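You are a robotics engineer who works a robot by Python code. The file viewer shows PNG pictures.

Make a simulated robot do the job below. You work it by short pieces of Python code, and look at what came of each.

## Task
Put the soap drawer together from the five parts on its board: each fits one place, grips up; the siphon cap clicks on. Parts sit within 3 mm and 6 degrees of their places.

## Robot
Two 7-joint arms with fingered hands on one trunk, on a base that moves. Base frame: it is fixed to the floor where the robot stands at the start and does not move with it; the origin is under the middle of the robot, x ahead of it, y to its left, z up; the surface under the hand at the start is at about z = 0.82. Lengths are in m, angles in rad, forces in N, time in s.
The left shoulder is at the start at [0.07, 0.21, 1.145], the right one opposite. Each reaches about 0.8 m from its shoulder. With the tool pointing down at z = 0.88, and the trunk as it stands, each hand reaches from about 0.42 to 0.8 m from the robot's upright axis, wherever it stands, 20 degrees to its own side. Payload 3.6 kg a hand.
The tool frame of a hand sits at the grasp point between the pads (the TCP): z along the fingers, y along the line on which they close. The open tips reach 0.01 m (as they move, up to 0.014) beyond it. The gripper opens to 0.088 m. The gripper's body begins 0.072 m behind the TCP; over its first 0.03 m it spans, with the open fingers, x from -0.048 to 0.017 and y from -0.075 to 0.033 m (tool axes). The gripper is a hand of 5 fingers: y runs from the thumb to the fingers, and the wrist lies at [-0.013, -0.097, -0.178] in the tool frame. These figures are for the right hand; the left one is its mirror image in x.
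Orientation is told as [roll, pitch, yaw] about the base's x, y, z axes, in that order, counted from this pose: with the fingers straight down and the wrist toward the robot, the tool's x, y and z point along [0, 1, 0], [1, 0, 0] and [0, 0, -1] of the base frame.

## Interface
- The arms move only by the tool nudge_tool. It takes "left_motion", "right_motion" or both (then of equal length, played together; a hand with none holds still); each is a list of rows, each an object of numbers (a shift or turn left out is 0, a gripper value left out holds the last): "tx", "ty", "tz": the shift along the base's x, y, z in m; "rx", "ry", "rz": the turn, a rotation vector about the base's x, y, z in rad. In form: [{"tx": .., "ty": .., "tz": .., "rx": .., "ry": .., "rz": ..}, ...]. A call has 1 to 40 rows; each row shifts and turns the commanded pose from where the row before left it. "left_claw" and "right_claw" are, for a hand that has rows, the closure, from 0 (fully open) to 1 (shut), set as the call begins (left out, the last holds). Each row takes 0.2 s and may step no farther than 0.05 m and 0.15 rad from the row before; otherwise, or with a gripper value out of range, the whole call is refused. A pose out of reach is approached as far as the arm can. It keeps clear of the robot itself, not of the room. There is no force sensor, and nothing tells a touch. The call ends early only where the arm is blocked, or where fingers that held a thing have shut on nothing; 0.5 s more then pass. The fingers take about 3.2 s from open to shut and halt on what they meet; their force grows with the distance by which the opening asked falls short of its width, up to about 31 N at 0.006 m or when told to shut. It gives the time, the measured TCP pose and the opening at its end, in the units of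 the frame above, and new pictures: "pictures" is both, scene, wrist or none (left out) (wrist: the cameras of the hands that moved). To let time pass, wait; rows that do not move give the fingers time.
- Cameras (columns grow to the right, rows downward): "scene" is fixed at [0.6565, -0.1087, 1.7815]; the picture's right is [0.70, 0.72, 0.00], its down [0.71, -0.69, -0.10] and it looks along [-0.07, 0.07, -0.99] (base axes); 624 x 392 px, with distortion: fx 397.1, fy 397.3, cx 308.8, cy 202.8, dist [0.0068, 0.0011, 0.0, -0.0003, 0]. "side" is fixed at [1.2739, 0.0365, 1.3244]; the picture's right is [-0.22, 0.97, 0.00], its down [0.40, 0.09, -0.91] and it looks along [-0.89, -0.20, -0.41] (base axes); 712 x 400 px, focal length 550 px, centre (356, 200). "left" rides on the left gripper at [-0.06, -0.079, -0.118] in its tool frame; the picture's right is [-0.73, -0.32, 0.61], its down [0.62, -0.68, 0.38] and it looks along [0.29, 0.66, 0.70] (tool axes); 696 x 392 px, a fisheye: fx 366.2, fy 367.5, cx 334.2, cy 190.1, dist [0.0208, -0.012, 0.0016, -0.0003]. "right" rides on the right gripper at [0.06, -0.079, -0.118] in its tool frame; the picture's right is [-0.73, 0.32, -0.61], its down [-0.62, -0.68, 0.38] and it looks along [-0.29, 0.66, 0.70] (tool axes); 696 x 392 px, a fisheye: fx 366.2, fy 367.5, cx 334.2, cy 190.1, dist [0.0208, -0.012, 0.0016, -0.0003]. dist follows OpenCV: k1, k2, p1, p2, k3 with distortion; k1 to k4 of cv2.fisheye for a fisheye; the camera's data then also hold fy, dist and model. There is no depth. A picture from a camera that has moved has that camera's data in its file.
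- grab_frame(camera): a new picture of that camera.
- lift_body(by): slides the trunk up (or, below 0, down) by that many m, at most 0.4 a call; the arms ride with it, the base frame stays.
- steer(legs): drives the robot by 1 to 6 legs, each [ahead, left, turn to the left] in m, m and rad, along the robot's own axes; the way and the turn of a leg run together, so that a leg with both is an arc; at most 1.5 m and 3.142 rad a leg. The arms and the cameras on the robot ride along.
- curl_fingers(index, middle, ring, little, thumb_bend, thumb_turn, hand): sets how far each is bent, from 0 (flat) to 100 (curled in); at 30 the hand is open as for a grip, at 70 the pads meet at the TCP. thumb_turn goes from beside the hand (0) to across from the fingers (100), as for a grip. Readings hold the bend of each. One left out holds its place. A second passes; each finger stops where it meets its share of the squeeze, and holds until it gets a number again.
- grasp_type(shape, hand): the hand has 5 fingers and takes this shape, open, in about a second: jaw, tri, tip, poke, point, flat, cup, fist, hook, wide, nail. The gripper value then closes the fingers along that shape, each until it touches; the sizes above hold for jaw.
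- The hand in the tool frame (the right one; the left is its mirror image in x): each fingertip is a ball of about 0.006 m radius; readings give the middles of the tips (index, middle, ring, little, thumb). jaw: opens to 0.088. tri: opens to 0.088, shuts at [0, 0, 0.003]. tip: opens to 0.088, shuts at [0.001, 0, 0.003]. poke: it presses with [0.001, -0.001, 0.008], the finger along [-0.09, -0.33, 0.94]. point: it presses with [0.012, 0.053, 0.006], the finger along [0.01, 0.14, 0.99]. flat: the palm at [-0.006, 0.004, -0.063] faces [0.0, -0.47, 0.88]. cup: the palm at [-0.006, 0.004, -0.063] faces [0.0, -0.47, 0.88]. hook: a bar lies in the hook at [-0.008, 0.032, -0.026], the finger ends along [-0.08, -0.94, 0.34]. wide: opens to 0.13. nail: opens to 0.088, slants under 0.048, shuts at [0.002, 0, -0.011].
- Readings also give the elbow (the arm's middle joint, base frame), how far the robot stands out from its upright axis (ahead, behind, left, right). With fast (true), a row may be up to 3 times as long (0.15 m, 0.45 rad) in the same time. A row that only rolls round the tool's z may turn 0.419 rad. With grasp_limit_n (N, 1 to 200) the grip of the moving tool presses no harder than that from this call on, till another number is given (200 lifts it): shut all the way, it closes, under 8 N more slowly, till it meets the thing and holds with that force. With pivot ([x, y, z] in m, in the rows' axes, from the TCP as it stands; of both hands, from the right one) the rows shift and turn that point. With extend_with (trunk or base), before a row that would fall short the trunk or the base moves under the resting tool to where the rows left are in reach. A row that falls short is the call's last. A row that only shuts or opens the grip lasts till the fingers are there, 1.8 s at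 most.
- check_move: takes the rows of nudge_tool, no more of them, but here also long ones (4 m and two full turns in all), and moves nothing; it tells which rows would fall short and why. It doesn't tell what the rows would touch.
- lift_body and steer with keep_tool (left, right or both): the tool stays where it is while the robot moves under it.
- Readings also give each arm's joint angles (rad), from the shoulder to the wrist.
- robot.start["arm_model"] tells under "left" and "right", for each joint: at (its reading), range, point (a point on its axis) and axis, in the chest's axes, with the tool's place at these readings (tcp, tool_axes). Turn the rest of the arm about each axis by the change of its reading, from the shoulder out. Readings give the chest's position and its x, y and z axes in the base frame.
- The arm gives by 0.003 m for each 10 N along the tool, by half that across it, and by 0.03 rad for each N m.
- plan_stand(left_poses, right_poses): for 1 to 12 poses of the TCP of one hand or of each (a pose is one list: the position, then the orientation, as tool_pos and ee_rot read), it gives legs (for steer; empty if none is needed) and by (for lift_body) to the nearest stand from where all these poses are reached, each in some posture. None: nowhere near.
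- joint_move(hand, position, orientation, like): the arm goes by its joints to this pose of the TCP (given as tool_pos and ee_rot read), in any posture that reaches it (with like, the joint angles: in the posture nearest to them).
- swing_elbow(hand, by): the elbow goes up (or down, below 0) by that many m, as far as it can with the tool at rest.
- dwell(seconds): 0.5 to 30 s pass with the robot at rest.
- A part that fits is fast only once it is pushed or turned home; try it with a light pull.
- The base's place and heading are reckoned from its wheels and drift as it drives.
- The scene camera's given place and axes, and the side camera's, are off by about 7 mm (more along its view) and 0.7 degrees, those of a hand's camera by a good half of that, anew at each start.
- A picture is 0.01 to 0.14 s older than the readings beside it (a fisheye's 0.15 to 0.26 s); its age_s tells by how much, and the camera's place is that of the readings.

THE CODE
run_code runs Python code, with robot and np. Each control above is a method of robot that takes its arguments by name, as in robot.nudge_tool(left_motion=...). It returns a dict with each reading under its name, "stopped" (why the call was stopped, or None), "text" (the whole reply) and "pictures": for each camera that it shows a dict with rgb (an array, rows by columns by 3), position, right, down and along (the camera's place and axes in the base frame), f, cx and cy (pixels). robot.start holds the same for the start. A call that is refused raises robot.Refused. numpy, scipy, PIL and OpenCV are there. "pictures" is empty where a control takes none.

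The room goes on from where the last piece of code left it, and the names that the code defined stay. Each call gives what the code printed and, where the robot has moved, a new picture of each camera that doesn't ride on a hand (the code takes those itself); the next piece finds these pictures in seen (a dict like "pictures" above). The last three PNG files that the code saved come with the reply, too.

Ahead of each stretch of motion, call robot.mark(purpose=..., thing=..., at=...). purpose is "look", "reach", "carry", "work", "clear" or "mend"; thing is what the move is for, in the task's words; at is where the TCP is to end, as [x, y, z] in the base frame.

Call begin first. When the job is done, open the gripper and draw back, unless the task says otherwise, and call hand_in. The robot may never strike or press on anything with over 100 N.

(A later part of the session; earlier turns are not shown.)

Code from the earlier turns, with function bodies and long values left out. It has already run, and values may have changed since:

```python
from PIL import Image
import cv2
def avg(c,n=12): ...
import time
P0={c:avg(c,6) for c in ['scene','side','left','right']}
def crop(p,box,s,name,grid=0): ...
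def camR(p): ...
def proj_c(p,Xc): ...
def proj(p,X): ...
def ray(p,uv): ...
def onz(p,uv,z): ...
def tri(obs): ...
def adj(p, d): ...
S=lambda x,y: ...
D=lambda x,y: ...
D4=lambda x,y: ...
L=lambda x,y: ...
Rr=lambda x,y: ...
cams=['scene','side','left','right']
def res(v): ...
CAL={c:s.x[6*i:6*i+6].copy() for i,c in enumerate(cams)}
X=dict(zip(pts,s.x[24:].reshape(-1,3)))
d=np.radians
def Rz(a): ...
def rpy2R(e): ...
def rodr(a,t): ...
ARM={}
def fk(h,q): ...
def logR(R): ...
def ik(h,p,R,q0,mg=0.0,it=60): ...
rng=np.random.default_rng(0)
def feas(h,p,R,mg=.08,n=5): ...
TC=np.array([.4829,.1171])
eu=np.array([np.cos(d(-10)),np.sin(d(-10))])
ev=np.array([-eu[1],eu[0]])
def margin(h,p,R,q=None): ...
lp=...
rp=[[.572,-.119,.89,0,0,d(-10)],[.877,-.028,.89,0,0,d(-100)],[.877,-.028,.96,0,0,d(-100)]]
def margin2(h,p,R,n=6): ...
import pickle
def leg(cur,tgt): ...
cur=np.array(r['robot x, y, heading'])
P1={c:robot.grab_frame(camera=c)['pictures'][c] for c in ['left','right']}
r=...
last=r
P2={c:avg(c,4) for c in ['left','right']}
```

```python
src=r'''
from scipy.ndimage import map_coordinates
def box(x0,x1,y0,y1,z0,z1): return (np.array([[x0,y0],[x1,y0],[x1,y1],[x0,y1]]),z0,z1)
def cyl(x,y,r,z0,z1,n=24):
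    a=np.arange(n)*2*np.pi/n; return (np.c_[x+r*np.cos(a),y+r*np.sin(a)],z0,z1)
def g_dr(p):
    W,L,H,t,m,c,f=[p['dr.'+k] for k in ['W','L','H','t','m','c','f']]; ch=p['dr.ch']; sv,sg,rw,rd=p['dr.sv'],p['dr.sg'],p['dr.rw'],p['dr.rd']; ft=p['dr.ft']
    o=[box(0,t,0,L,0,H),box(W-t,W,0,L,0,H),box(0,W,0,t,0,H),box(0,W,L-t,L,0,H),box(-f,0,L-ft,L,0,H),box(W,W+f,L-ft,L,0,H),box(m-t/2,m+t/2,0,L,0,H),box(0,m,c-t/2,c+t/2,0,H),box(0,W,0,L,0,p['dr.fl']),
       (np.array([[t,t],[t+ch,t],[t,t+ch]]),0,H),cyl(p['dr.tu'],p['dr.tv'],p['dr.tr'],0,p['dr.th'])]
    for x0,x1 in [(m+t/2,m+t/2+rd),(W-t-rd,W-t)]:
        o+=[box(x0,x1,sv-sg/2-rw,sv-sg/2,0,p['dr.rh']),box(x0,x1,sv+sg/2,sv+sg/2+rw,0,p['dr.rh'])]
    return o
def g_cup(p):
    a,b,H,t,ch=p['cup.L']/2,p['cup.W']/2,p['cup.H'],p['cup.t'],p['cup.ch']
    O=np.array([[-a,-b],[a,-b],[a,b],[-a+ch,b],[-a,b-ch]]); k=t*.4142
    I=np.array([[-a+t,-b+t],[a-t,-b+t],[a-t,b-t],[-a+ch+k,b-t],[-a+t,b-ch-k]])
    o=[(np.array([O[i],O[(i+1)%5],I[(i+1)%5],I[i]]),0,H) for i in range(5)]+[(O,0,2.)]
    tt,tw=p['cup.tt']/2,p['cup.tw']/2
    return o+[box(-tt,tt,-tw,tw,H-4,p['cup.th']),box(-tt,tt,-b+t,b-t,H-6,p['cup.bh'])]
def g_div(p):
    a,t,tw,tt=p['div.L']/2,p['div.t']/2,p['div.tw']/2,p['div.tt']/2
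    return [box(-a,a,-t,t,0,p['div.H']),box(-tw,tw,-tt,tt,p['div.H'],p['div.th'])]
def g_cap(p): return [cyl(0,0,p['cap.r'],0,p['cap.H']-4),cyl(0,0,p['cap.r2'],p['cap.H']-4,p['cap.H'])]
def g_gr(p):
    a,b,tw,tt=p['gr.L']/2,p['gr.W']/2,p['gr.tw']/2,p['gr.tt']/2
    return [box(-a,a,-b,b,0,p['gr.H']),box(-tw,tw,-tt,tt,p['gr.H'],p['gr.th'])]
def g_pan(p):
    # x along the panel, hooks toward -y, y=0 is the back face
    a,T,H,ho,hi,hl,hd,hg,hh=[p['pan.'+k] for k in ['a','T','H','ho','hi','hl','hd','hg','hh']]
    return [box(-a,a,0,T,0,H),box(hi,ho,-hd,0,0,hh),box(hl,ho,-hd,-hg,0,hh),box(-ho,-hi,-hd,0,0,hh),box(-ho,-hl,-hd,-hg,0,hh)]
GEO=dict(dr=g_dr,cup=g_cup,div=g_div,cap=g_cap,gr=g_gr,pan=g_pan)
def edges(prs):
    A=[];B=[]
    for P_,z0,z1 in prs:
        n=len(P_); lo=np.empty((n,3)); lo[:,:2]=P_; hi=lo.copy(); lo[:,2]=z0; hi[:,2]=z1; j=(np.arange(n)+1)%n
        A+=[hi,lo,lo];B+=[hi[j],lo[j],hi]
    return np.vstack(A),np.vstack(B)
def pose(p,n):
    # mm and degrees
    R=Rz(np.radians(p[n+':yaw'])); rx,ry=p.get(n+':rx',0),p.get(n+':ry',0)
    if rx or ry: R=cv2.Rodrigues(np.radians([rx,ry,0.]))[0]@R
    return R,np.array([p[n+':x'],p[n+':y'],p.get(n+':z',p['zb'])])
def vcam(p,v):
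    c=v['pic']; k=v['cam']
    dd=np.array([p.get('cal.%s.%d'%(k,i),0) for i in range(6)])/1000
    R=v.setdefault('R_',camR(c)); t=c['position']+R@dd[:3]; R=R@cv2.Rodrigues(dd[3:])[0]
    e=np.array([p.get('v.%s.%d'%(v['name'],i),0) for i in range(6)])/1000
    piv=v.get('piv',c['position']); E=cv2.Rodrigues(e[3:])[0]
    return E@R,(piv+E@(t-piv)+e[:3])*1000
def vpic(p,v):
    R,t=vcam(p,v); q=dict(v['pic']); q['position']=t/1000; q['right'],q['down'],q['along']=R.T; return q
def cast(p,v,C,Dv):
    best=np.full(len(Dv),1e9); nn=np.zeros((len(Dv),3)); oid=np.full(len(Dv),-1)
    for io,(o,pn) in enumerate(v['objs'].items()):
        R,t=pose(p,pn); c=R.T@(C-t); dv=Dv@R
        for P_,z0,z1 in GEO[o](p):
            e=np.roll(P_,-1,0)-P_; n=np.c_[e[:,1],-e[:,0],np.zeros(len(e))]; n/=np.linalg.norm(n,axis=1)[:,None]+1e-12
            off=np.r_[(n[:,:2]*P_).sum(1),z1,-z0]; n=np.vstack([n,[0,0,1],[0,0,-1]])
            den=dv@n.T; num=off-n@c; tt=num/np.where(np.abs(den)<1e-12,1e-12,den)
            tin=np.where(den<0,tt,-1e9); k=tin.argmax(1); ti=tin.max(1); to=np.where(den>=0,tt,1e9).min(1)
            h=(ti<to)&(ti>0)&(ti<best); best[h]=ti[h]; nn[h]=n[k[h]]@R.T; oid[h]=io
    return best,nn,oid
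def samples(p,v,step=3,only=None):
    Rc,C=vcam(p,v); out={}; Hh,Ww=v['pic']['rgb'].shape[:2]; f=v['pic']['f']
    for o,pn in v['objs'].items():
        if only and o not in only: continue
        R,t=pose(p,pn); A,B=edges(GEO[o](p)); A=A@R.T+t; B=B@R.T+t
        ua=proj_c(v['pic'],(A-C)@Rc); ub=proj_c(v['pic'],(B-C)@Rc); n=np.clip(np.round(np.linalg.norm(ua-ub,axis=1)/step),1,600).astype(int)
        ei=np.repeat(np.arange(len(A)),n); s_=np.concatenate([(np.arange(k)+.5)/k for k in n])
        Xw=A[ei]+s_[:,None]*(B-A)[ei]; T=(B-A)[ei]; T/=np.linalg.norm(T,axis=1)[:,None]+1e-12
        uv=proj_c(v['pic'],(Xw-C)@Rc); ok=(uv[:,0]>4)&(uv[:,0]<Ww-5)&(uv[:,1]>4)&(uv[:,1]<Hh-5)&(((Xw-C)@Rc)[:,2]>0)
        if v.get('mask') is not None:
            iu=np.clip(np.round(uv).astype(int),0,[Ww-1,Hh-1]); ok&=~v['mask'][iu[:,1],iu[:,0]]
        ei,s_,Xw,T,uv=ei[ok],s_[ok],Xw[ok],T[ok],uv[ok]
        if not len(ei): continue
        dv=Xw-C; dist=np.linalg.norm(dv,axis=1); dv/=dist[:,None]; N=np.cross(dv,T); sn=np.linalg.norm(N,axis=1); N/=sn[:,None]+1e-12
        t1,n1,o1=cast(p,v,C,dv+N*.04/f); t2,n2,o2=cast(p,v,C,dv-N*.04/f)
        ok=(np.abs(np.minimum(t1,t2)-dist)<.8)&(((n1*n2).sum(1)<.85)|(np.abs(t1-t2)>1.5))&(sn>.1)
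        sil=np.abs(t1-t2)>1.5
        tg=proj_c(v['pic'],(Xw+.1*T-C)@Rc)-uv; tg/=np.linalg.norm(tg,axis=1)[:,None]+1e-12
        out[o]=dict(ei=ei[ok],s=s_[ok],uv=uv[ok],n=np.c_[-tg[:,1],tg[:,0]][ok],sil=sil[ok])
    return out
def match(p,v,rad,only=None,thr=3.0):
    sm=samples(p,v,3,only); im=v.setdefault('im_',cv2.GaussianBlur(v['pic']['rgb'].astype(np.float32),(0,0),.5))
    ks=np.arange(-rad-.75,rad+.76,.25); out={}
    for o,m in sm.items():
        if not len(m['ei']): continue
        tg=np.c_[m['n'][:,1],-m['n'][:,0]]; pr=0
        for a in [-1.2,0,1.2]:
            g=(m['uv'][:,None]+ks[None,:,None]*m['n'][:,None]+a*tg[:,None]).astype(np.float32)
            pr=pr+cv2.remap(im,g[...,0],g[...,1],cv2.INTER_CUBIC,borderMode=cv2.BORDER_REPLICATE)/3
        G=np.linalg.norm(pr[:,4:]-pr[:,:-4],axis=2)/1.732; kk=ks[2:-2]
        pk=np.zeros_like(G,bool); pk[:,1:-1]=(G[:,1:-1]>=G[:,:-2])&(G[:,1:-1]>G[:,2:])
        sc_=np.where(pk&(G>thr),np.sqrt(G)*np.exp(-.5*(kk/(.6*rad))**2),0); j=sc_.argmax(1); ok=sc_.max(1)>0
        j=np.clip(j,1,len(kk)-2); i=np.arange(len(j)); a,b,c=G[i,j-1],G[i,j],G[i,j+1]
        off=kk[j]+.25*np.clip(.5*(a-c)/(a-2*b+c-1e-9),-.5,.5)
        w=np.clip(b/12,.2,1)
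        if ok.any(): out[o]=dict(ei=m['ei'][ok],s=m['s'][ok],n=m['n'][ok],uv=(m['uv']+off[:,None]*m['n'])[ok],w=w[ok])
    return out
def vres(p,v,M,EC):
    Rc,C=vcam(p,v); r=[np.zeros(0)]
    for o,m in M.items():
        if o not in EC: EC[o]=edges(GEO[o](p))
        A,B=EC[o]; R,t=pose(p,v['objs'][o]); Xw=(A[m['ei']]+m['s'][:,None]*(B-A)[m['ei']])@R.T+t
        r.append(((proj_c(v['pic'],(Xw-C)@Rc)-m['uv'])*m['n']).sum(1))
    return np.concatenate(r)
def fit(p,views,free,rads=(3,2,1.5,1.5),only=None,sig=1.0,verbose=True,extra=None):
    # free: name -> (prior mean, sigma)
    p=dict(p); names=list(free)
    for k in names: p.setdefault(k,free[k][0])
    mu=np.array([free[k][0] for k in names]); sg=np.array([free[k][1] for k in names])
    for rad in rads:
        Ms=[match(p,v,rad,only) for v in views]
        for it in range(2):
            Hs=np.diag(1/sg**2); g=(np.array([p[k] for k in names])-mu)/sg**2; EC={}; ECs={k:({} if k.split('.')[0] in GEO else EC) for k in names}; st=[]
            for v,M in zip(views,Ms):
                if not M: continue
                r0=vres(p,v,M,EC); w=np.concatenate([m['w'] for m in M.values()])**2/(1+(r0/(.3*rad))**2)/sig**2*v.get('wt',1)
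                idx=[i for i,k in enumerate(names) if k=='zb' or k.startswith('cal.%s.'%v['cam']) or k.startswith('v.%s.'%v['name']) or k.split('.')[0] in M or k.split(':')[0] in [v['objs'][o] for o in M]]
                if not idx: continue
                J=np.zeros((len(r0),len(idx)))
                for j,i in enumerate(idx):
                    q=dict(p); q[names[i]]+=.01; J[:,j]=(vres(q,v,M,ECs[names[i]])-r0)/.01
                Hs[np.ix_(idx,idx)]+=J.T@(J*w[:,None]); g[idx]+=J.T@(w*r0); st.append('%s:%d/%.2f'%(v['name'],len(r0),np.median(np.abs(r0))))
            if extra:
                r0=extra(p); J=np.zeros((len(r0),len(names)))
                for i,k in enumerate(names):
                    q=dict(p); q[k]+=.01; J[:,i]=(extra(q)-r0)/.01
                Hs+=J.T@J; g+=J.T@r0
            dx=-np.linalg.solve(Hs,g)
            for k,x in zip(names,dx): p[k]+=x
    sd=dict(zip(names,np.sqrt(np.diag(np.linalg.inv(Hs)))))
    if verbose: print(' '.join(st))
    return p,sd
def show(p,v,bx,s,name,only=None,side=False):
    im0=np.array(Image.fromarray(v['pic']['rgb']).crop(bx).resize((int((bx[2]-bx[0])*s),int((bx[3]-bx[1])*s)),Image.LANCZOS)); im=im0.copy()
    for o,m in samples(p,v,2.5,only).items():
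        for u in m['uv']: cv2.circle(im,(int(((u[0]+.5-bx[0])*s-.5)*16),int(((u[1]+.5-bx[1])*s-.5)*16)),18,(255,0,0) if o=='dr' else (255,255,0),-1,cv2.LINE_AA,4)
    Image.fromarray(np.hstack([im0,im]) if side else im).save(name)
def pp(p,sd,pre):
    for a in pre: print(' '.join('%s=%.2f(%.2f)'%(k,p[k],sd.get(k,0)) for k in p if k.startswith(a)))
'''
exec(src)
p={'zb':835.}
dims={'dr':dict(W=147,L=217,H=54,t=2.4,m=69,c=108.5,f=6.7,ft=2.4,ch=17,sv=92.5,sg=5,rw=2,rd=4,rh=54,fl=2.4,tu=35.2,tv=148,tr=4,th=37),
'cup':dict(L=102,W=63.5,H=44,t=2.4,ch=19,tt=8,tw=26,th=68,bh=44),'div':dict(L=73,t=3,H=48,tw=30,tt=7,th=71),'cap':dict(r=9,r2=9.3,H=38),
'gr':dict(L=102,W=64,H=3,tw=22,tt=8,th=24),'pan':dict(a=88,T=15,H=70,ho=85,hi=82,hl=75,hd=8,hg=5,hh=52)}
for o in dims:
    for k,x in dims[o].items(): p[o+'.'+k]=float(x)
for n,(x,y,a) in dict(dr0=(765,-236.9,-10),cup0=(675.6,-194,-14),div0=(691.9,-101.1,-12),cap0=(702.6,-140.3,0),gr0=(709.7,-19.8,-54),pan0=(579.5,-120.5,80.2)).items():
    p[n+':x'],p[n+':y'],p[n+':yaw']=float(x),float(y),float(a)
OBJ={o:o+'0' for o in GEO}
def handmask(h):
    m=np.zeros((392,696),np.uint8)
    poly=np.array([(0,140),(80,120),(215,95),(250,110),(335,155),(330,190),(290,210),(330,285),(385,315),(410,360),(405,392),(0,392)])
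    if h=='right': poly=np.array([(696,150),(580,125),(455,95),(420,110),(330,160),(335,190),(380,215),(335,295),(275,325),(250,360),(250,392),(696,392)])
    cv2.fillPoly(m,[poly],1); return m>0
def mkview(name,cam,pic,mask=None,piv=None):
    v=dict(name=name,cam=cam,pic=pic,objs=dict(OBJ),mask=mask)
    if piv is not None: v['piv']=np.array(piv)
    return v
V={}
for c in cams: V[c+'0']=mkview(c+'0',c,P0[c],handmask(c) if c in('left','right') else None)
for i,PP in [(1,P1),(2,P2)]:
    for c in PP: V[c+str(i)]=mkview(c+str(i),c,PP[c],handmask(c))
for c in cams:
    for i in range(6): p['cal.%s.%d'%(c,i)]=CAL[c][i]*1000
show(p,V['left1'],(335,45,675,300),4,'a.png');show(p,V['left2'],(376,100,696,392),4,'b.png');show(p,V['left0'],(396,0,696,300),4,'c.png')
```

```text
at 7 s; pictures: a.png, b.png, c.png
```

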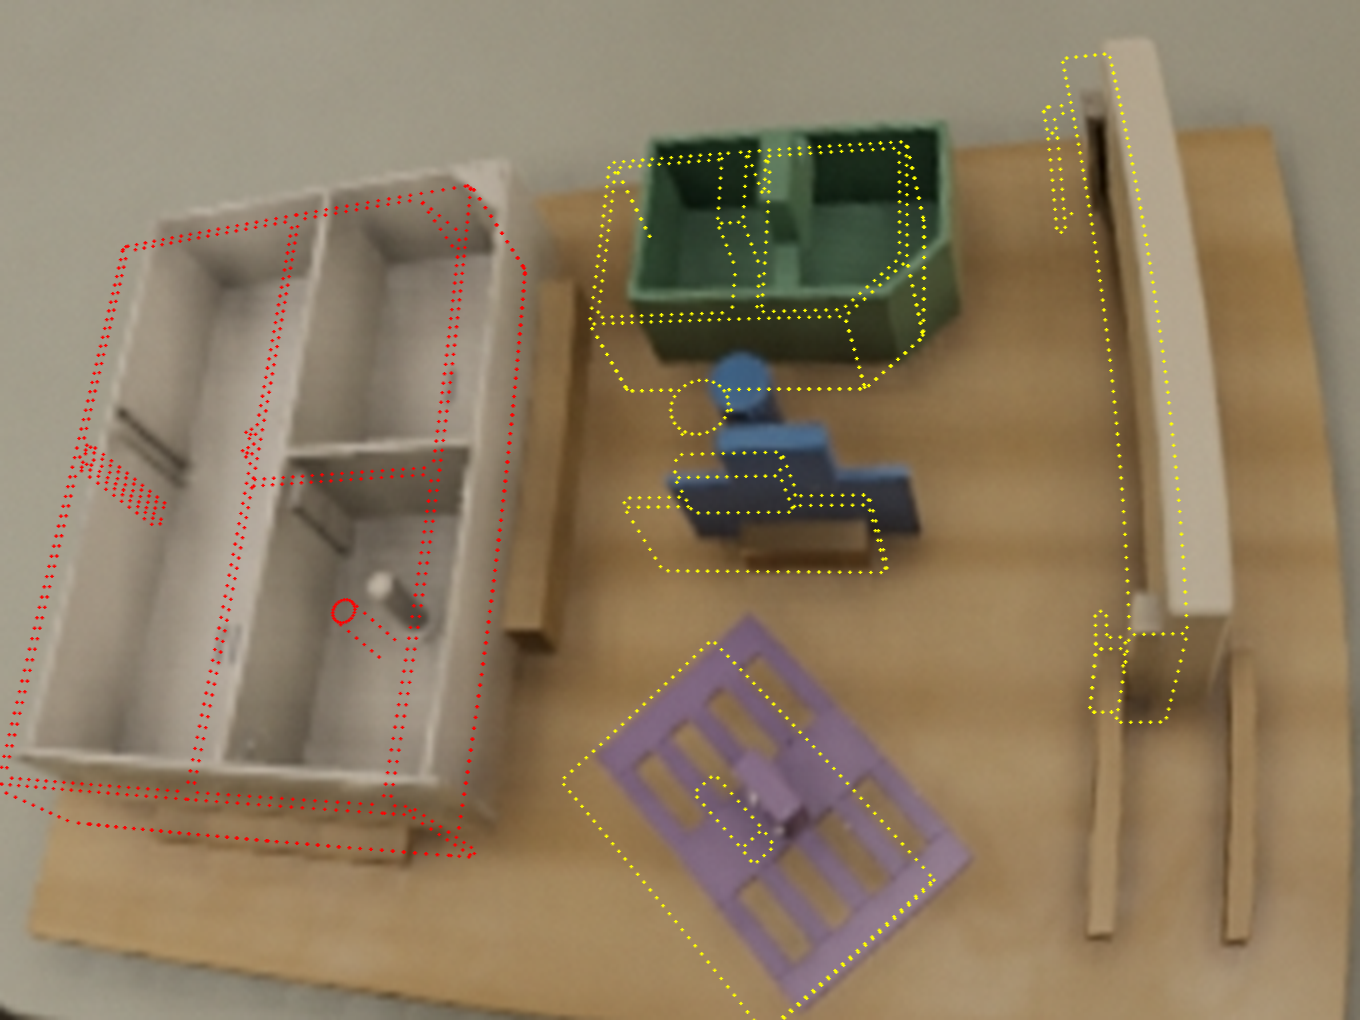

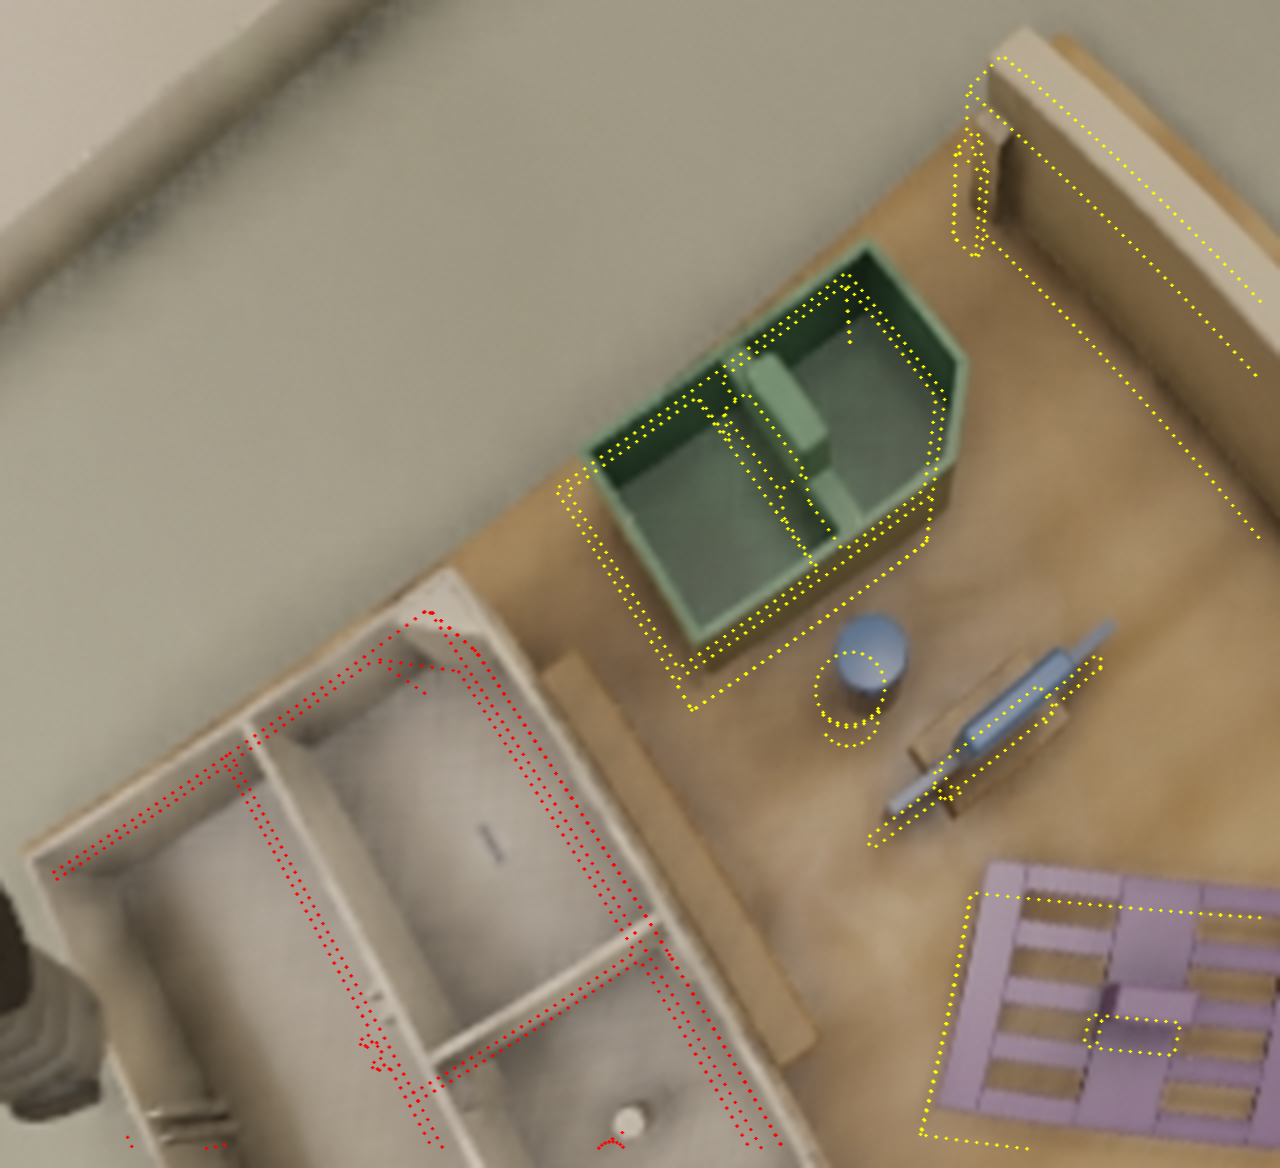

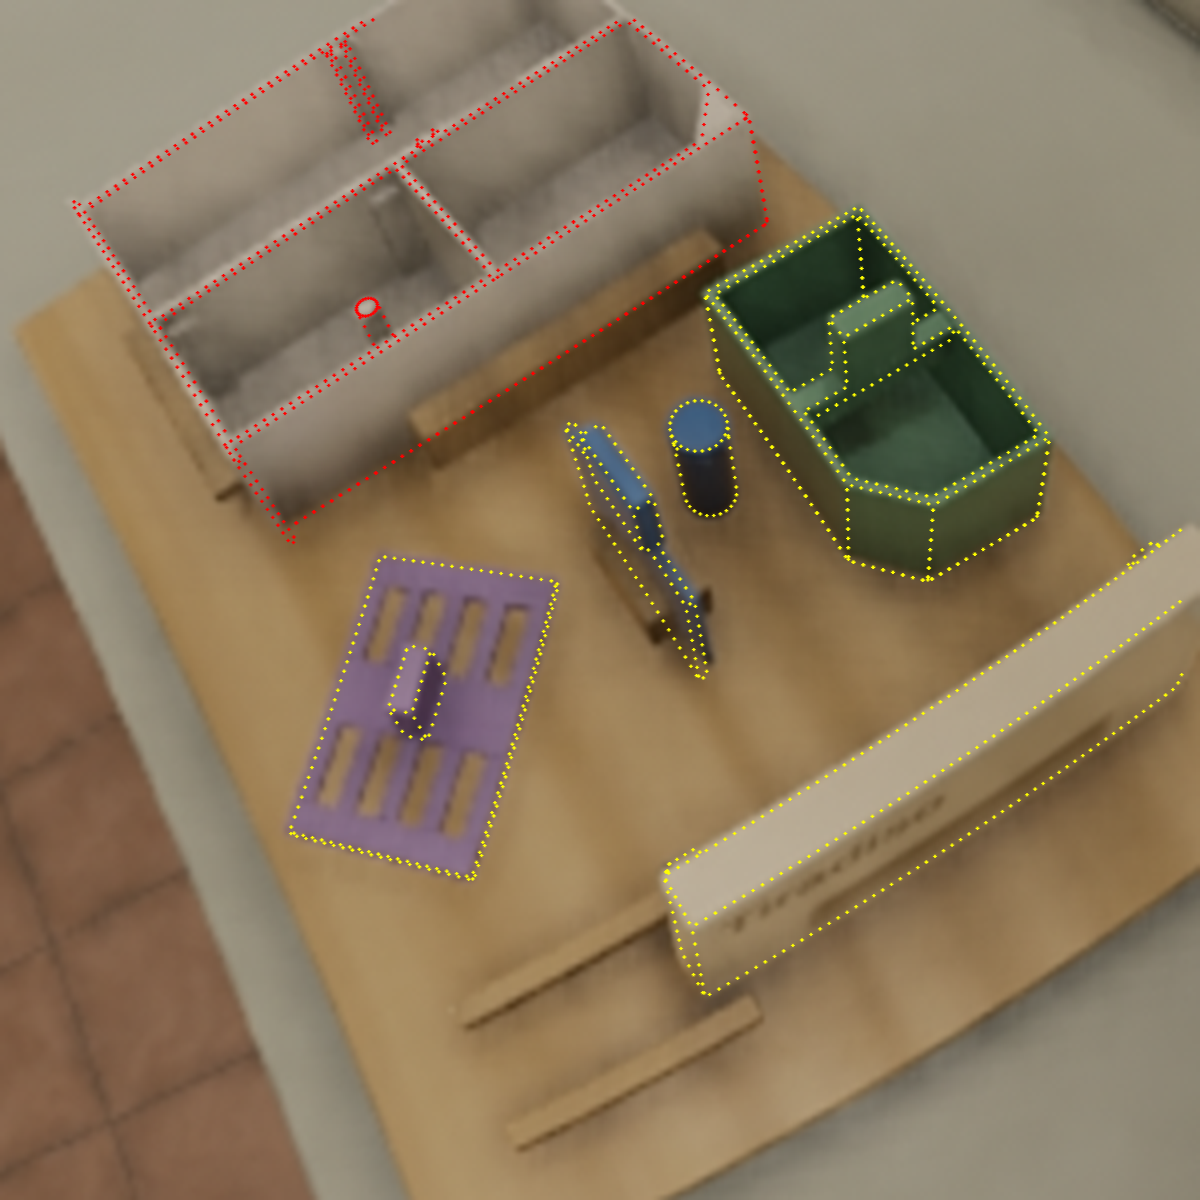

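```python
src=src.replace("    return E@R,(piv+E@(t-piv)+e[:3])*1000","""    R,t=E@R,(piv+E@(t-piv)+e[:3])*1000
    s=v.get('st')
    if s:
        Z=rodr([0,0,1],p.get(s+'.a',0)/1000); o=np.array([750.,-130,0]); R=Z@R; t=o+Z@(t-o)+[p.get(s+'.x',0),p.get(s+'.y',0),0]
    return R,t""").replace("if k=='zb' or","if k=='zb' or k.split('.')[0]==v.get('st') or")
src=src.replace("""    for x0,x1 in [(m+t/2,m+t/2+rd)""","""    o+=[box(p['dr.w0'],p['dr.w1'],p['dr.w2'],p['dr.w3'],0,p['dr.w4']),box(p['dr.s0'],p['dr.s1'],p['dr.s2'],p['dr.s3'],0,p['dr.s4'])]
    ld,l0,l1,lh=p['dr.ld'],p['dr.l0'],p['dr.l1'],p['dr.lh']
    for x0,x1 in [(t,t+ld),(m-t/2-ld,m-t/2)]:
        o+=[box(x0,x1,c+t/2+l0,c+t/2+l1,0,lh),box(x0,x1,L-t-l1,L-t-l0,0,lh)]
    for x0,x1 in [(m+t/2,m+t/2+rd)""")
exec(src)
for k,x in dict(w0=-13,w1=-1,w2=42,w3=172,w4=16,s0=25,s1=122,s2=218,s3=230,s4=4,ld=3,l0=2,l1=14,lh=45).items(): p['dr.'+k]=float(x)
for n,v in V.items():
    if n[-1] in '01': v['st']='s'+n[-1]
# first guess of the drift from a few points
def w2(v,bx,s,xy,z): return onz(vpic(p,v),(bx[0]+xy[0]/s-.5,bx[1]+xy[1]/s-.5),z)
e2=np.mean([w2(V['left2'],(376,100),5,xy,X[k][2])-X[k] for k,xy in dict(cap=(1090,815),tube=(786,1404),cup1=(1087,298),G=(305,902)).items()],0)*1000
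e1=np.mean([w2(V['left1'],(335,45),5,xy,X[k][2])-X[k] for k,xy in dict(cap=(926,478),tube=(476,732),cup1=(1184,150),G=(408,240)).items()],0)*1000
print(e1,e2)
for o in OBJ.values(): p[o+':x']+=e2[0]; p[o+':y']+=e2[1]
p['s0.x'],p['s0.y']=e2[:2]; p['s1.x'],p['s1.y']=(e2-e1)[:2]; p['div0:yaw']=-10.
def F_cal(cs): return {'cal.%s.%d'%(c,i):(0,(2.5 if i<3 else 4.5)*(1.8 if c in('scene','side') else 1)) for c in cs for i in range(6)}
def F_view(vs,st=.5,sr=2): return {'v.%s.%d'%(v['name'],i):(0,st if i<3 else sr) for v in vs if v['cam'] in('left','right') for i in range(6)}
def F_pose(ns,full=False,s=5): 
    f={}
    for n in ns:
        for k in ['x','y']+([] if n.startswith('cap') else ['yaw'])+(['z','rx','ry'] if full else []): f[n+':'+k]=(p.get(n+':'+k,p['zb'] if k=='z' else 0),s)
    return f
def F_dim(os_,s=1.5): return {k:(p[k],s) for k in p if k.split('.')[0] in os_}
F_st={s_+'.'+k:(0,15) for s_ in['s0','s1'] for k in 'xya'}
vs=list(V.values())
t=time.time()
p,sd=fit(p,vs,{**F_cal(cams),**F_view(vs),**F_pose(OBJ.values()),**F_st,'zb':(835,5)},rads=(6,4,3,2))
p,sd=fit(p,vs,{**F_cal(cams),**F_view(vs),**F_pose(OBJ.values()),**F_st,**F_dim(GEO),'zb':(835,5)},rads=(3,2,2,1.5,1.5))
print(time.time()-t)
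pp(p,sd,['zb','s0','s1','cal.l','cal.r','cal.s','dr','cup','div','cap','gr','pan'])
show(p,V['left1'],(335,45,675,300),4,'a.png');show(p,V['left2'],(376,100,696,392),4,'b.png');show(p,V['side0'],(160,230,520,400),4,'c.png')
```

```text
[-14.0265  -6.0821   0.    ] [-10.7291  -3.0647   0.    ]
scene0:771/0.37 side0:1080/0.36 left0:1465/0.53 right0:1370/0.52 left1:1635/0.57 right1:1117/0.49 left2:1210/0.51 right2:904/0.51
scene0:768/0.22 side0:1049/0.20 left0:1397/0.24 right0:1320/0.31 left1:1523/0.26 right1:1066/0.26 left2:1190/0.23 right2:860/0.23
9.621281385421753
zb=838.56(1.84)
s0.x=-11.85(2.00) s0.y=-2.24(2.04) s0.a=-17.21(2.02)
s1.x=1.65(1.20) s1.y=4.16(1.25) s1.a=-3.58(2.10)
cal.left.0=0.00(1.43) cal.left.1=2.56(1.39) cal.left.2=-0.96(1.42) cal.left.3=-4.64(2.04) cal.left.4=1.09(1.80) cal.left.5=-5.75(2.15)
cal.right.0=2.13(1.46) cal.right.1=-1.71(1.45) cal.right.2=2.96(1.46) cal.right.3=-8.31(2.09) cal.right.4=2.77(1.74) cal.right.5=4.06(2.16)
cal.scene.0=2.73(3.42) cal.scene.1=0.30(3.29) cal.scene.2=2.10(2.14) cal.scene.3=-0.09(3.75) cal.scene.4=3.16(3.77) cal.scene.5=1.08(2.93) cal.side.0=1.39(2.41) cal.side.1=-2.54(1.91) cal.side.2=4.00(2.09) cal.side.3=-2.49(1.55) cal.side.4=1.26(2.59) cal.side.5=4.15(1.64)
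dr.W=148.48(0.41) dr.L=217.90(0.51) dr.H=53.38(0.24) dr.t=3.34(0.08) dr.m=71.11(0.20) dr.c=108.88(0.28) dr.f=6.58(0.60) dr.ft=2.98(0.37) dr.ch=19.61(0.28) dr.sv=91.60(0.31) dr.sg=4.75(0.50) dr.rw=1.81(0.36) dr.rd=0.91(0.45) dr.rh=54.14(0.55) dr.fl=2.36(1.49) dr.tu=36.35(0.30) dr.tv=148.62(0.38) dr.tr=3.72(0.13) dr.th=35.38(0.46) dr0:x=749.63(1.36) dr0:y=-239.45(1.36) dr0:yaw=-10.97(0.17) dr.w0=-13.81(0.19) dr.w1=-0.84(0.29) dr.w2=41.77(1.16) dr.w3=171.89(1.29) dr.w4=19.43(0.31) dr.s0=26.07(0.58) dr.s1=122.00(1.40) dr.s2=218.45(0.81) dr.s3=232.23(0.57) dr.s4=4.42(0.89) dr.ld=2.64(0.51) dr.l0=0.15(0.36) dr.l1=13.66(0.34) dr.lh=44.27(0.56)
cup.L=102.73(0.29) cup.W=64.64(0.21) cup.H=42.32(0.22) cup.t=2.99(0.09) cup.ch=19.52(0.20) cup.tt=8.63(0.23) cup.tw=26.76(0.40) cup.th=65.94(0.35) cup.bh=41.56(0.35) cup0:x=662.56(1.32) cup0:y=-194.80(1.32) cup0:yaw=-15.10(0.19)
div.L=72.08(0.52) div.t=3.32(0.24) div.H=45.32(0.45) div.tw=30.09(0.45) div.tt=6.64(0.22) div.th=69.35(0.42) div0:x=680.60(1.32) div0:y=-102.81(1.32) div0:yaw=-11.02(0.28)
cap.r=9.52(0.16) cap.r2=9.47(0.12) cap.H=36.69(0.32) cap0:x=690.39(1.32) cap0:y=-141.27(1.32) cap0:yaw=0.00(0.00)
gr.L=101.90(0.32) gr.W=64.92(0.24) gr.H=2.76(0.24) gr.tw=22.51(0.43) gr.tt=8.28(0.33) gr.th=22.57(0.45) gr0:x=699.66(1.35) gr0:y=-21.72(1.35) gr0:yaw=-55.06(0.23)
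pan.a=88.44(0.26) pan.T=16.93(0.11) pan.H=67.40(0.28) pan.ho=86.04(0.30) pan.hi=81.06(1.01) pan.hl=75.55(0.33) pan.hd=7.68(0.20) pan.hg=5.44(0.49) pan.hh=48.82(0.48) pan0:x=568.95(1.32) pan0:y=-119.72(1.35) pan0:yaw=79.11(0.17)
at 7 s; pictures: a.png, b.png, c.png
```

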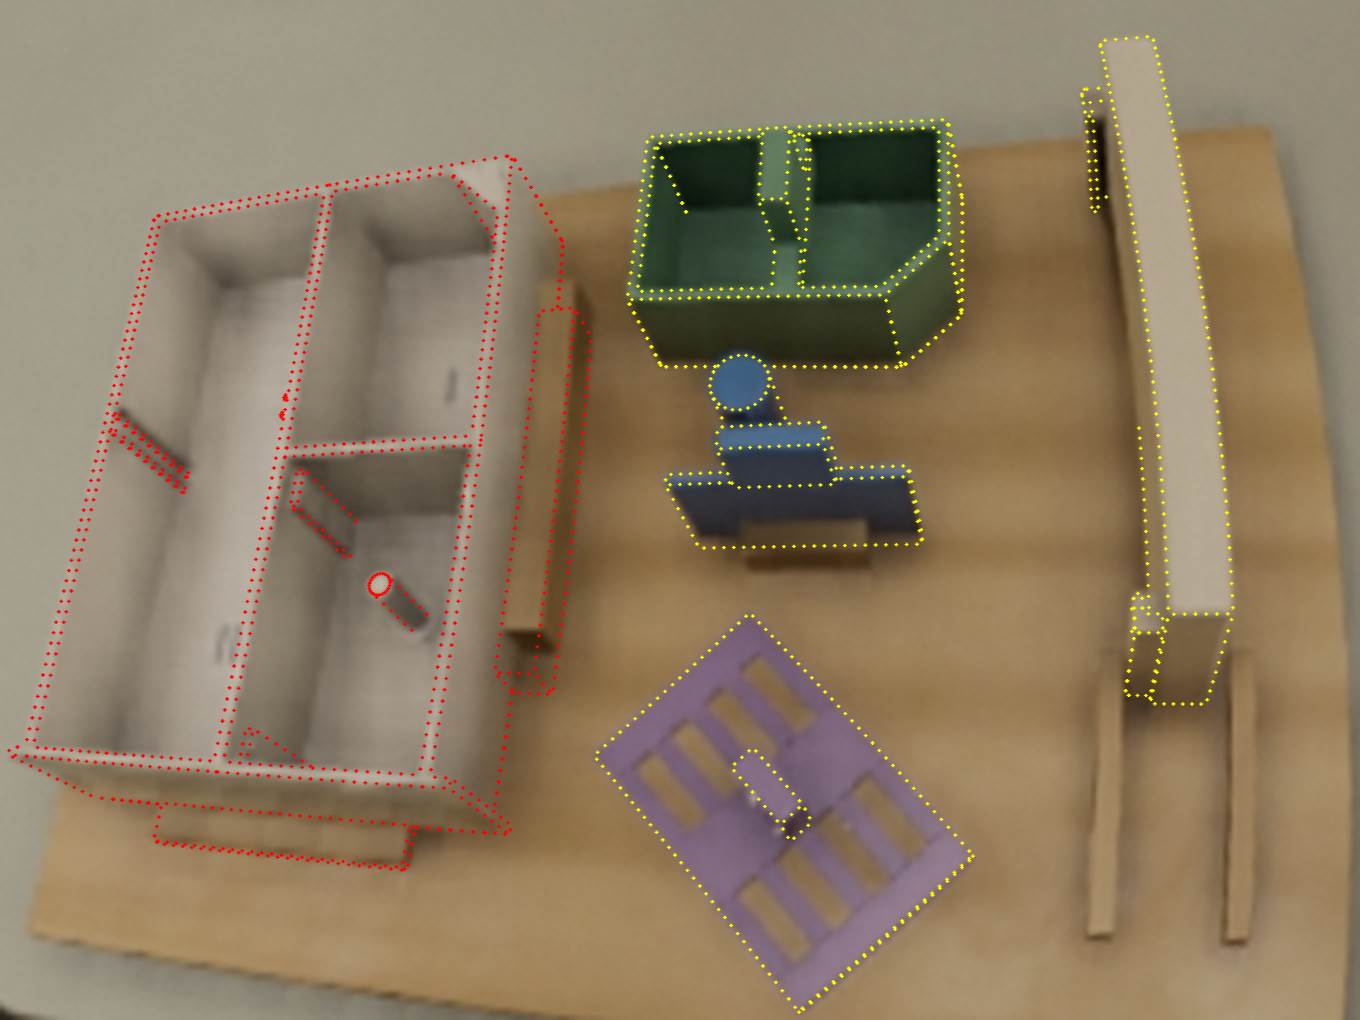

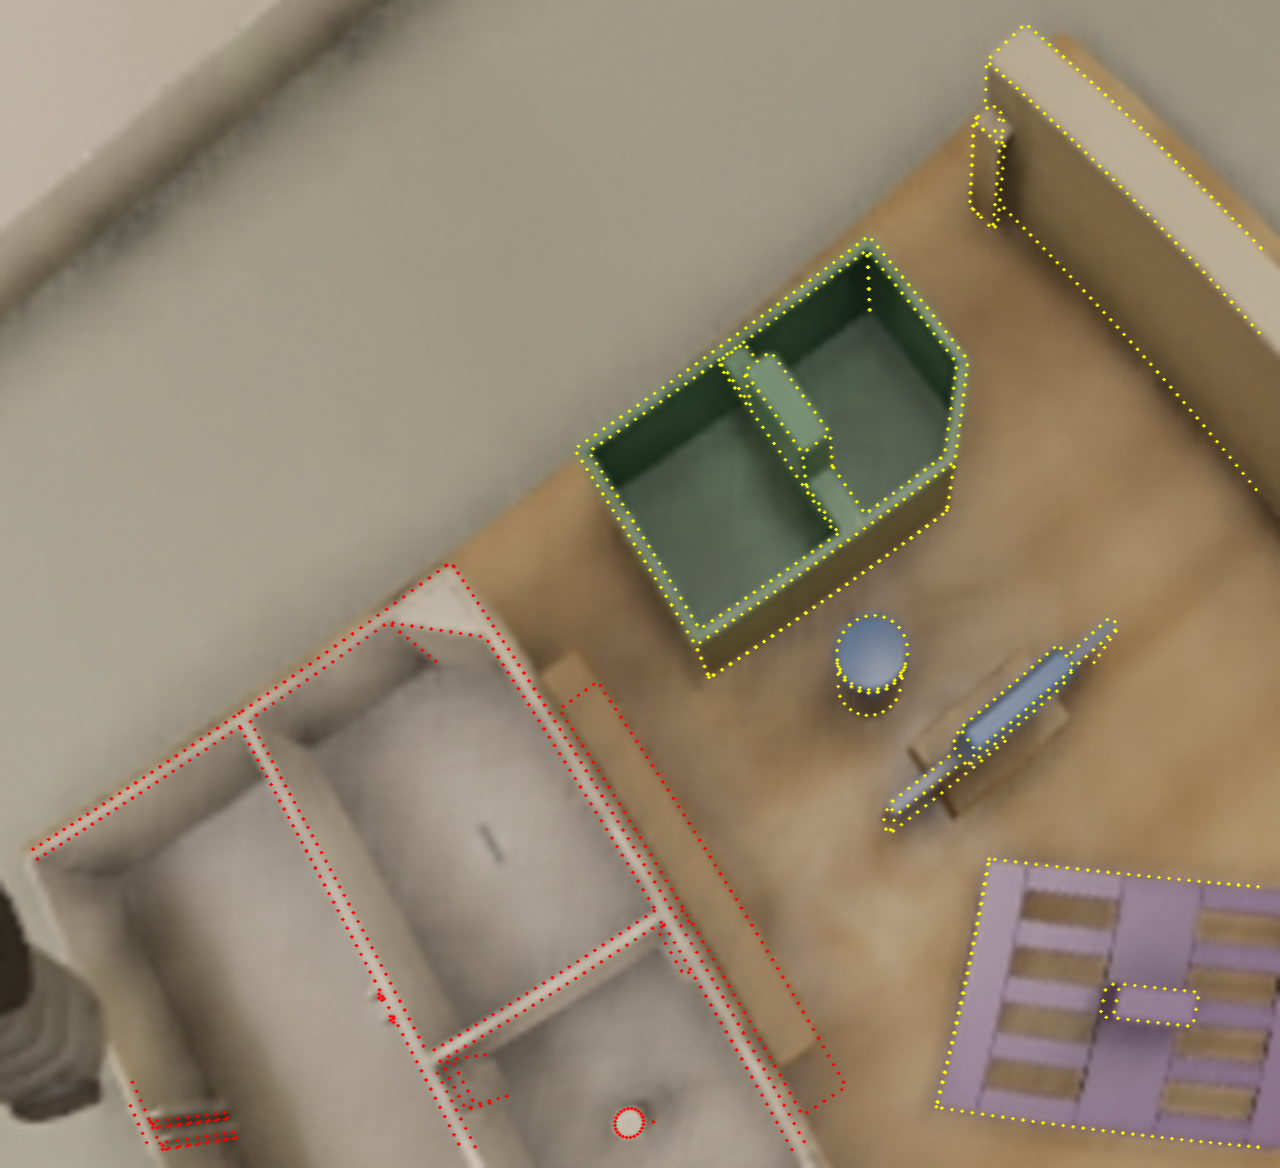

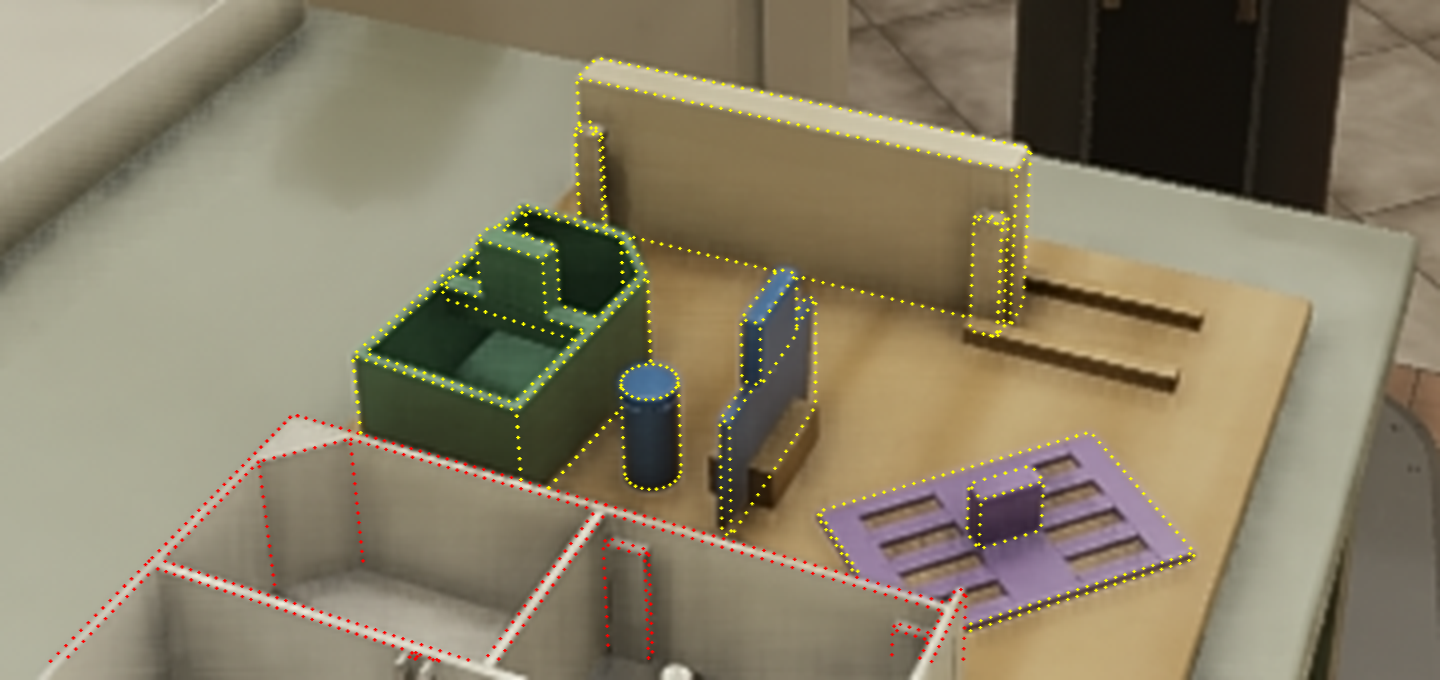

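```python
from scipy.interpolate import PchipInterpolator
src=src.replace("cv2.GaussianBlur(v['pic']['rgb'].astype(np.float32),(0,0),.5)","cv2.GaussianBlur((v['pic']['rgb'].astype(np.float32)/255)**2.2,(0,0),.35)")
src=src.replace("G=np.linalg.norm(pr[:,4:]-pr[:,:-4],axis=2)/1.732;","G=np.linalg.norm((pr[:,4:]-pr[:,:-4])*(255/2.2*np.maximum(pr.mean(1,keepdims=True),.004)**(1/2.2-1)),axis=2)/1.732;")
exec(src)
for v in V.values(): v.pop('im_',None)
p['dr.w2'],p['dr.w3']=31.,159.; p['dr.rd']=3.; p['div0:z']=p['zb']+4; p['div.H']-=4; p['div.th']-=4
p,sd=fit(p,vs,{**F_cal(cams),**F_view(vs),**F_pose(OBJ.values()),**F_st,**F_dim(GEO),'zb':(835,5),'div0:z':(p['div0:z'],5)},rads=(2,1.5,1.5))
pp(p,sd,['zb','cal.l','dr','cup','div','cap','gr','pan'])
def cur(h): return np.array(last[h+'_tool_pos']),rpy2R(last[h+'_ee_rot'])
def Ry(a): return rpy2R([0,0,d(a)])
def plan(h,wps,v=.03,w=.10,start=None,nmin=2):
    # wps: list of (pos, R or None); one smooth path through them
    p0,Rs=start or cur(h); Ps=[np.array(p0)]; rv=[np.zeros(3)]
    for q,R in wps:
        Ps.append(np.array(q,float)); rv.append(rv[-1] if R is None else logR(R@Rs.T))
    Ps=np.array(Ps); rv=np.array(rv)
    seg=np.maximum(np.linalg.norm(np.diff(Ps,axis=0),axis=1)/v,np.linalg.norm(np.diff(rv,axis=0),axis=1)/w)+1e-6
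    s_=np.r_[0,np.cumsum(seg)]; n=max(nmin,int(np.ceil(s_[-1]))); f=PchipInterpolator(s_/s_[-1],np.c_[Ps,rv])
    u=np.linspace(0,1,n+1); u=.55*u+.45*(3*u**2-2*u**3); Y=f(u); rows=[]
    for a,b in zip(Y[:-1],Y[1:]):
        dr=logR(cv2.Rodrigues(b[3:])[0]@cv2.Rodrigues(a[3:])[0].T)
        rows.append(dict(zip(['tx','ty','tz','rx','ry','rz'],map(float,np.r_[b[:3]-a[:3],dr]))))
    return rows
def rep(h):
    print('t',last['t'],'stopped',last['stopped'],'pos',last[h+'_tool_pos'],'rot',np.degrees(last[h+'_ee_rot']).round(2),'open',last[h+'_opening'],'q',last[h+'_joint angles'])
def go(h,wps,claw=None,v=.03,w=.10,nmin=2,**kw):
    global last
    a={h+'_motion':plan(h,wps,v,w,nmin=nmin)}
    if claw is not None: a[h+'_claw']=claw
    last=robot.nudge_tool(**a,**kw); rep(h); return last
def chk(h,wps,**kw):
    print(robot.check_move(**{h+'_motion':plan(h,wps,**kw)})['text'])
chk('left',[([.664,-.193,.96],Ry(-195)),([.664,-.193,.893],None),([.664,-.193,.96],None),([.795,-.19,.96],Ry(-101)),([.795,-.19,.895],None)],v=.05,w=.15)
```

```text
scene0:813/0.20 side0:1090/0.21 left0:1467/0.22 right0:1379/0.28 left1:1589/0.25 right1:1102/0.23 left2:1248/0.20 right2:907/0.19
zb=837.82(1.72)
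cal.left.0=-0.13(1.41) cal.left.1=2.83(1.38) cal.left.2=-1.24(1.39) cal.left.3=-4.69(2.02) cal.left.4=1.28(1.78) cal.left.5=-6.05(2.13)
dr.W=148.82(0.39) dr.L=218.30(0.49) dr.H=53.22(0.23) dr.t=3.07(0.07) dr.m=71.26(0.19) dr.c=109.14(0.27) dr.f=6.69(0.58) dr.ft=2.86(0.36) dr.ch=19.80(0.28) dr.sv=91.38(0.29) dr.sg=5.43(0.47) dr.rw=1.75(0.33) dr.rd=1.36(0.47) dr.rh=53.89(0.60) dr.fl=2.29(1.49) dr.tu=36.43(0.30) dr.tv=148.99(0.38) dr.tr=3.51(0.13) dr.th=34.99(0.46) dr0:x=749.94(1.36) dr0:y=-239.58(1.36) dr0:yaw=-10.96(0.17) dr.w0=-14.39(0.18) dr.w1=-2.22(0.19) dr.w2=30.77(0.39) dr.w3=158.05(0.47) dr.w4=20.56(0.28) dr.s0=26.12(0.60) dr.s1=122.05(1.38) dr.s2=218.40(0.82) dr.s3=232.92(0.55) dr.s4=4.59(0.88) dr.ld=3.56(0.39) dr.l0=0.03(0.38) dr.l1=13.97(0.30) dr.lh=45.12(0.43)
cup.L=103.10(0.28) cup.W=64.95(0.20) cup.H=42.40(0.21) cup.t=2.73(0.09) cup.ch=19.64(0.19) cup.tt=8.10(0.22) cup.tw=26.65(0.41) cup.th=65.70(0.33) cup.bh=41.37(0.34) cup0:x=662.46(1.32) cup0:y=-194.89(1.32) cup0:yaw=-15.04(0.19)
div.L=72.41(0.50) div.t=2.88(0.23) div.H=40.61(0.74) div.tw=30.02(0.47) div.tt=6.54(0.22) div.th=64.72(0.74) div0:x=680.54(1.31) div0:y=-102.76(1.31) div0:yaw=-11.04(0.27) div0:z=842.12(1.80)
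cap.r=9.69(0.14) cap.r2=9.18(0.11) cap.H=36.85(0.29) cap0:x=690.44(1.31) cap0:y=-141.11(1.32) cap0:yaw=0.00(0.00)
gr.L=101.68(0.31) gr.W=65.20(0.24) gr.H=2.35(0.24) gr.tw=22.65(0.44) gr.tt=8.29(0.33) gr.th=22.44(0.42) gr0:x=699.73(1.35) gr0:y=-21.49(1.35) gr0:yaw=-55.17(0.22)
pan.a=88.58(0.25) pan.T=16.69(0.11) pan.H=67.33(0.28) pan.ho=86.30(0.30) pan.hi=81.07(0.75) pan.hl=75.83(0.32) pan.hd=7.80(0.20) pan.hg=7.67(0.39) pan.hh=48.36(0.46) pan0:x=568.44(1.32) pan0:y=-119.66(1.34) pan0:yaw=79.13(0.17)
every row is in reach
left fingertips at the last pose, as now bent (base frame): [[0.782, -0.236, 0.893], [0.796, -0.24, 0.892], [0.809, -0.243, 0.895], [0.823, -0.243, 0.911], [0.806, -0.14, 0.894]]
at 7 s; pictures: scene, side
```

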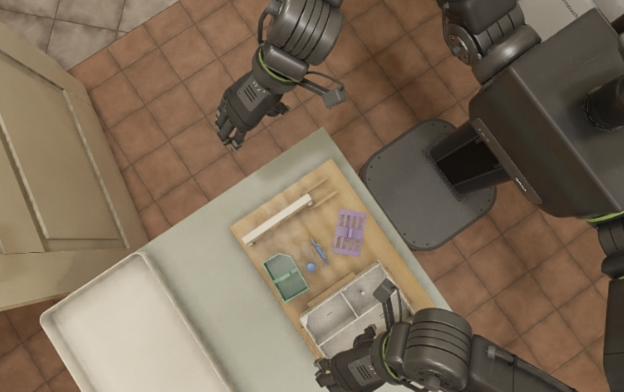

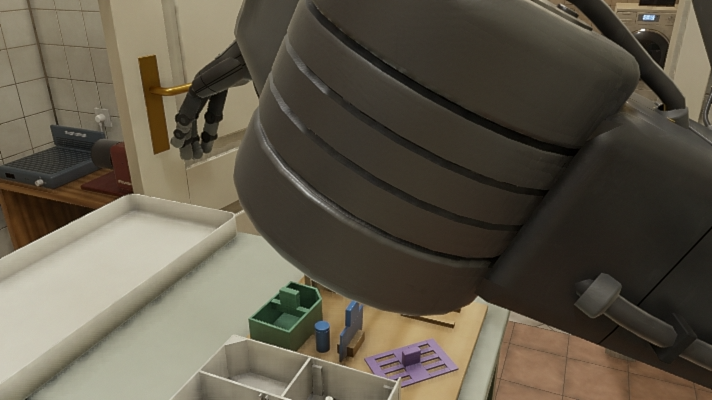

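```python
robot.mark(purpose='reach',thing='green cup insert',at=[.663,-.196,.893])
last=robot.grasp_type(shape='tri',hand='left'); print(last['left_fingertips'],last['left_bend'])
go('left',[([.69,-.193,1.0],Ry(-178)),([.662,-.196,.935],Ry(-195))],claw=.6,v=.04,w=.115)
print(last['left_fingertips'],last['left_bend'])
def snap(name,h,n=3):
    pic=avg(h,n); v=mkview(name,h,pic,None,last[h+'_tool_pos']); v['rd']={k:x for k,x in last.items() if k!='pictures'}; V[name]=v; return v
v=snap('l3','left'); show(p,v,(0,0,696,392),2.4,'a.png')
```

```text
[[-0.007, 0.0497, 0.002], [0.0074, 0.0498, 0.0027], [0.022, -0.0065, -0.0411], [0.0312, -0.0081, -0.0464], [0.0002, -0.0504, 0.0003]] [31.0, 30.0, 92.0, 92.0, 30.0, 97.0]
t 12.1 stopped None pos [0.6611, -0.195, 0.9337] rot [ -0.52  -0.17 165.01] open 0.0354 q [1.464, 0.072, -1.447, 0.764, 1.974, -1.227, -1.063]
[[-0.0067, 0.0241, 0.004], [0.0065, 0.0238, 0.0032], [0.0205, -0.006, -0.0458], [0.03, -0.0075, -0.0518], [-0.0003, -0.0248, 0.0024]] [53.0, 54.0, 95.0, 96.0, 54.0, 100.0]
at 12 s; pictures: scene, side, a.png
```

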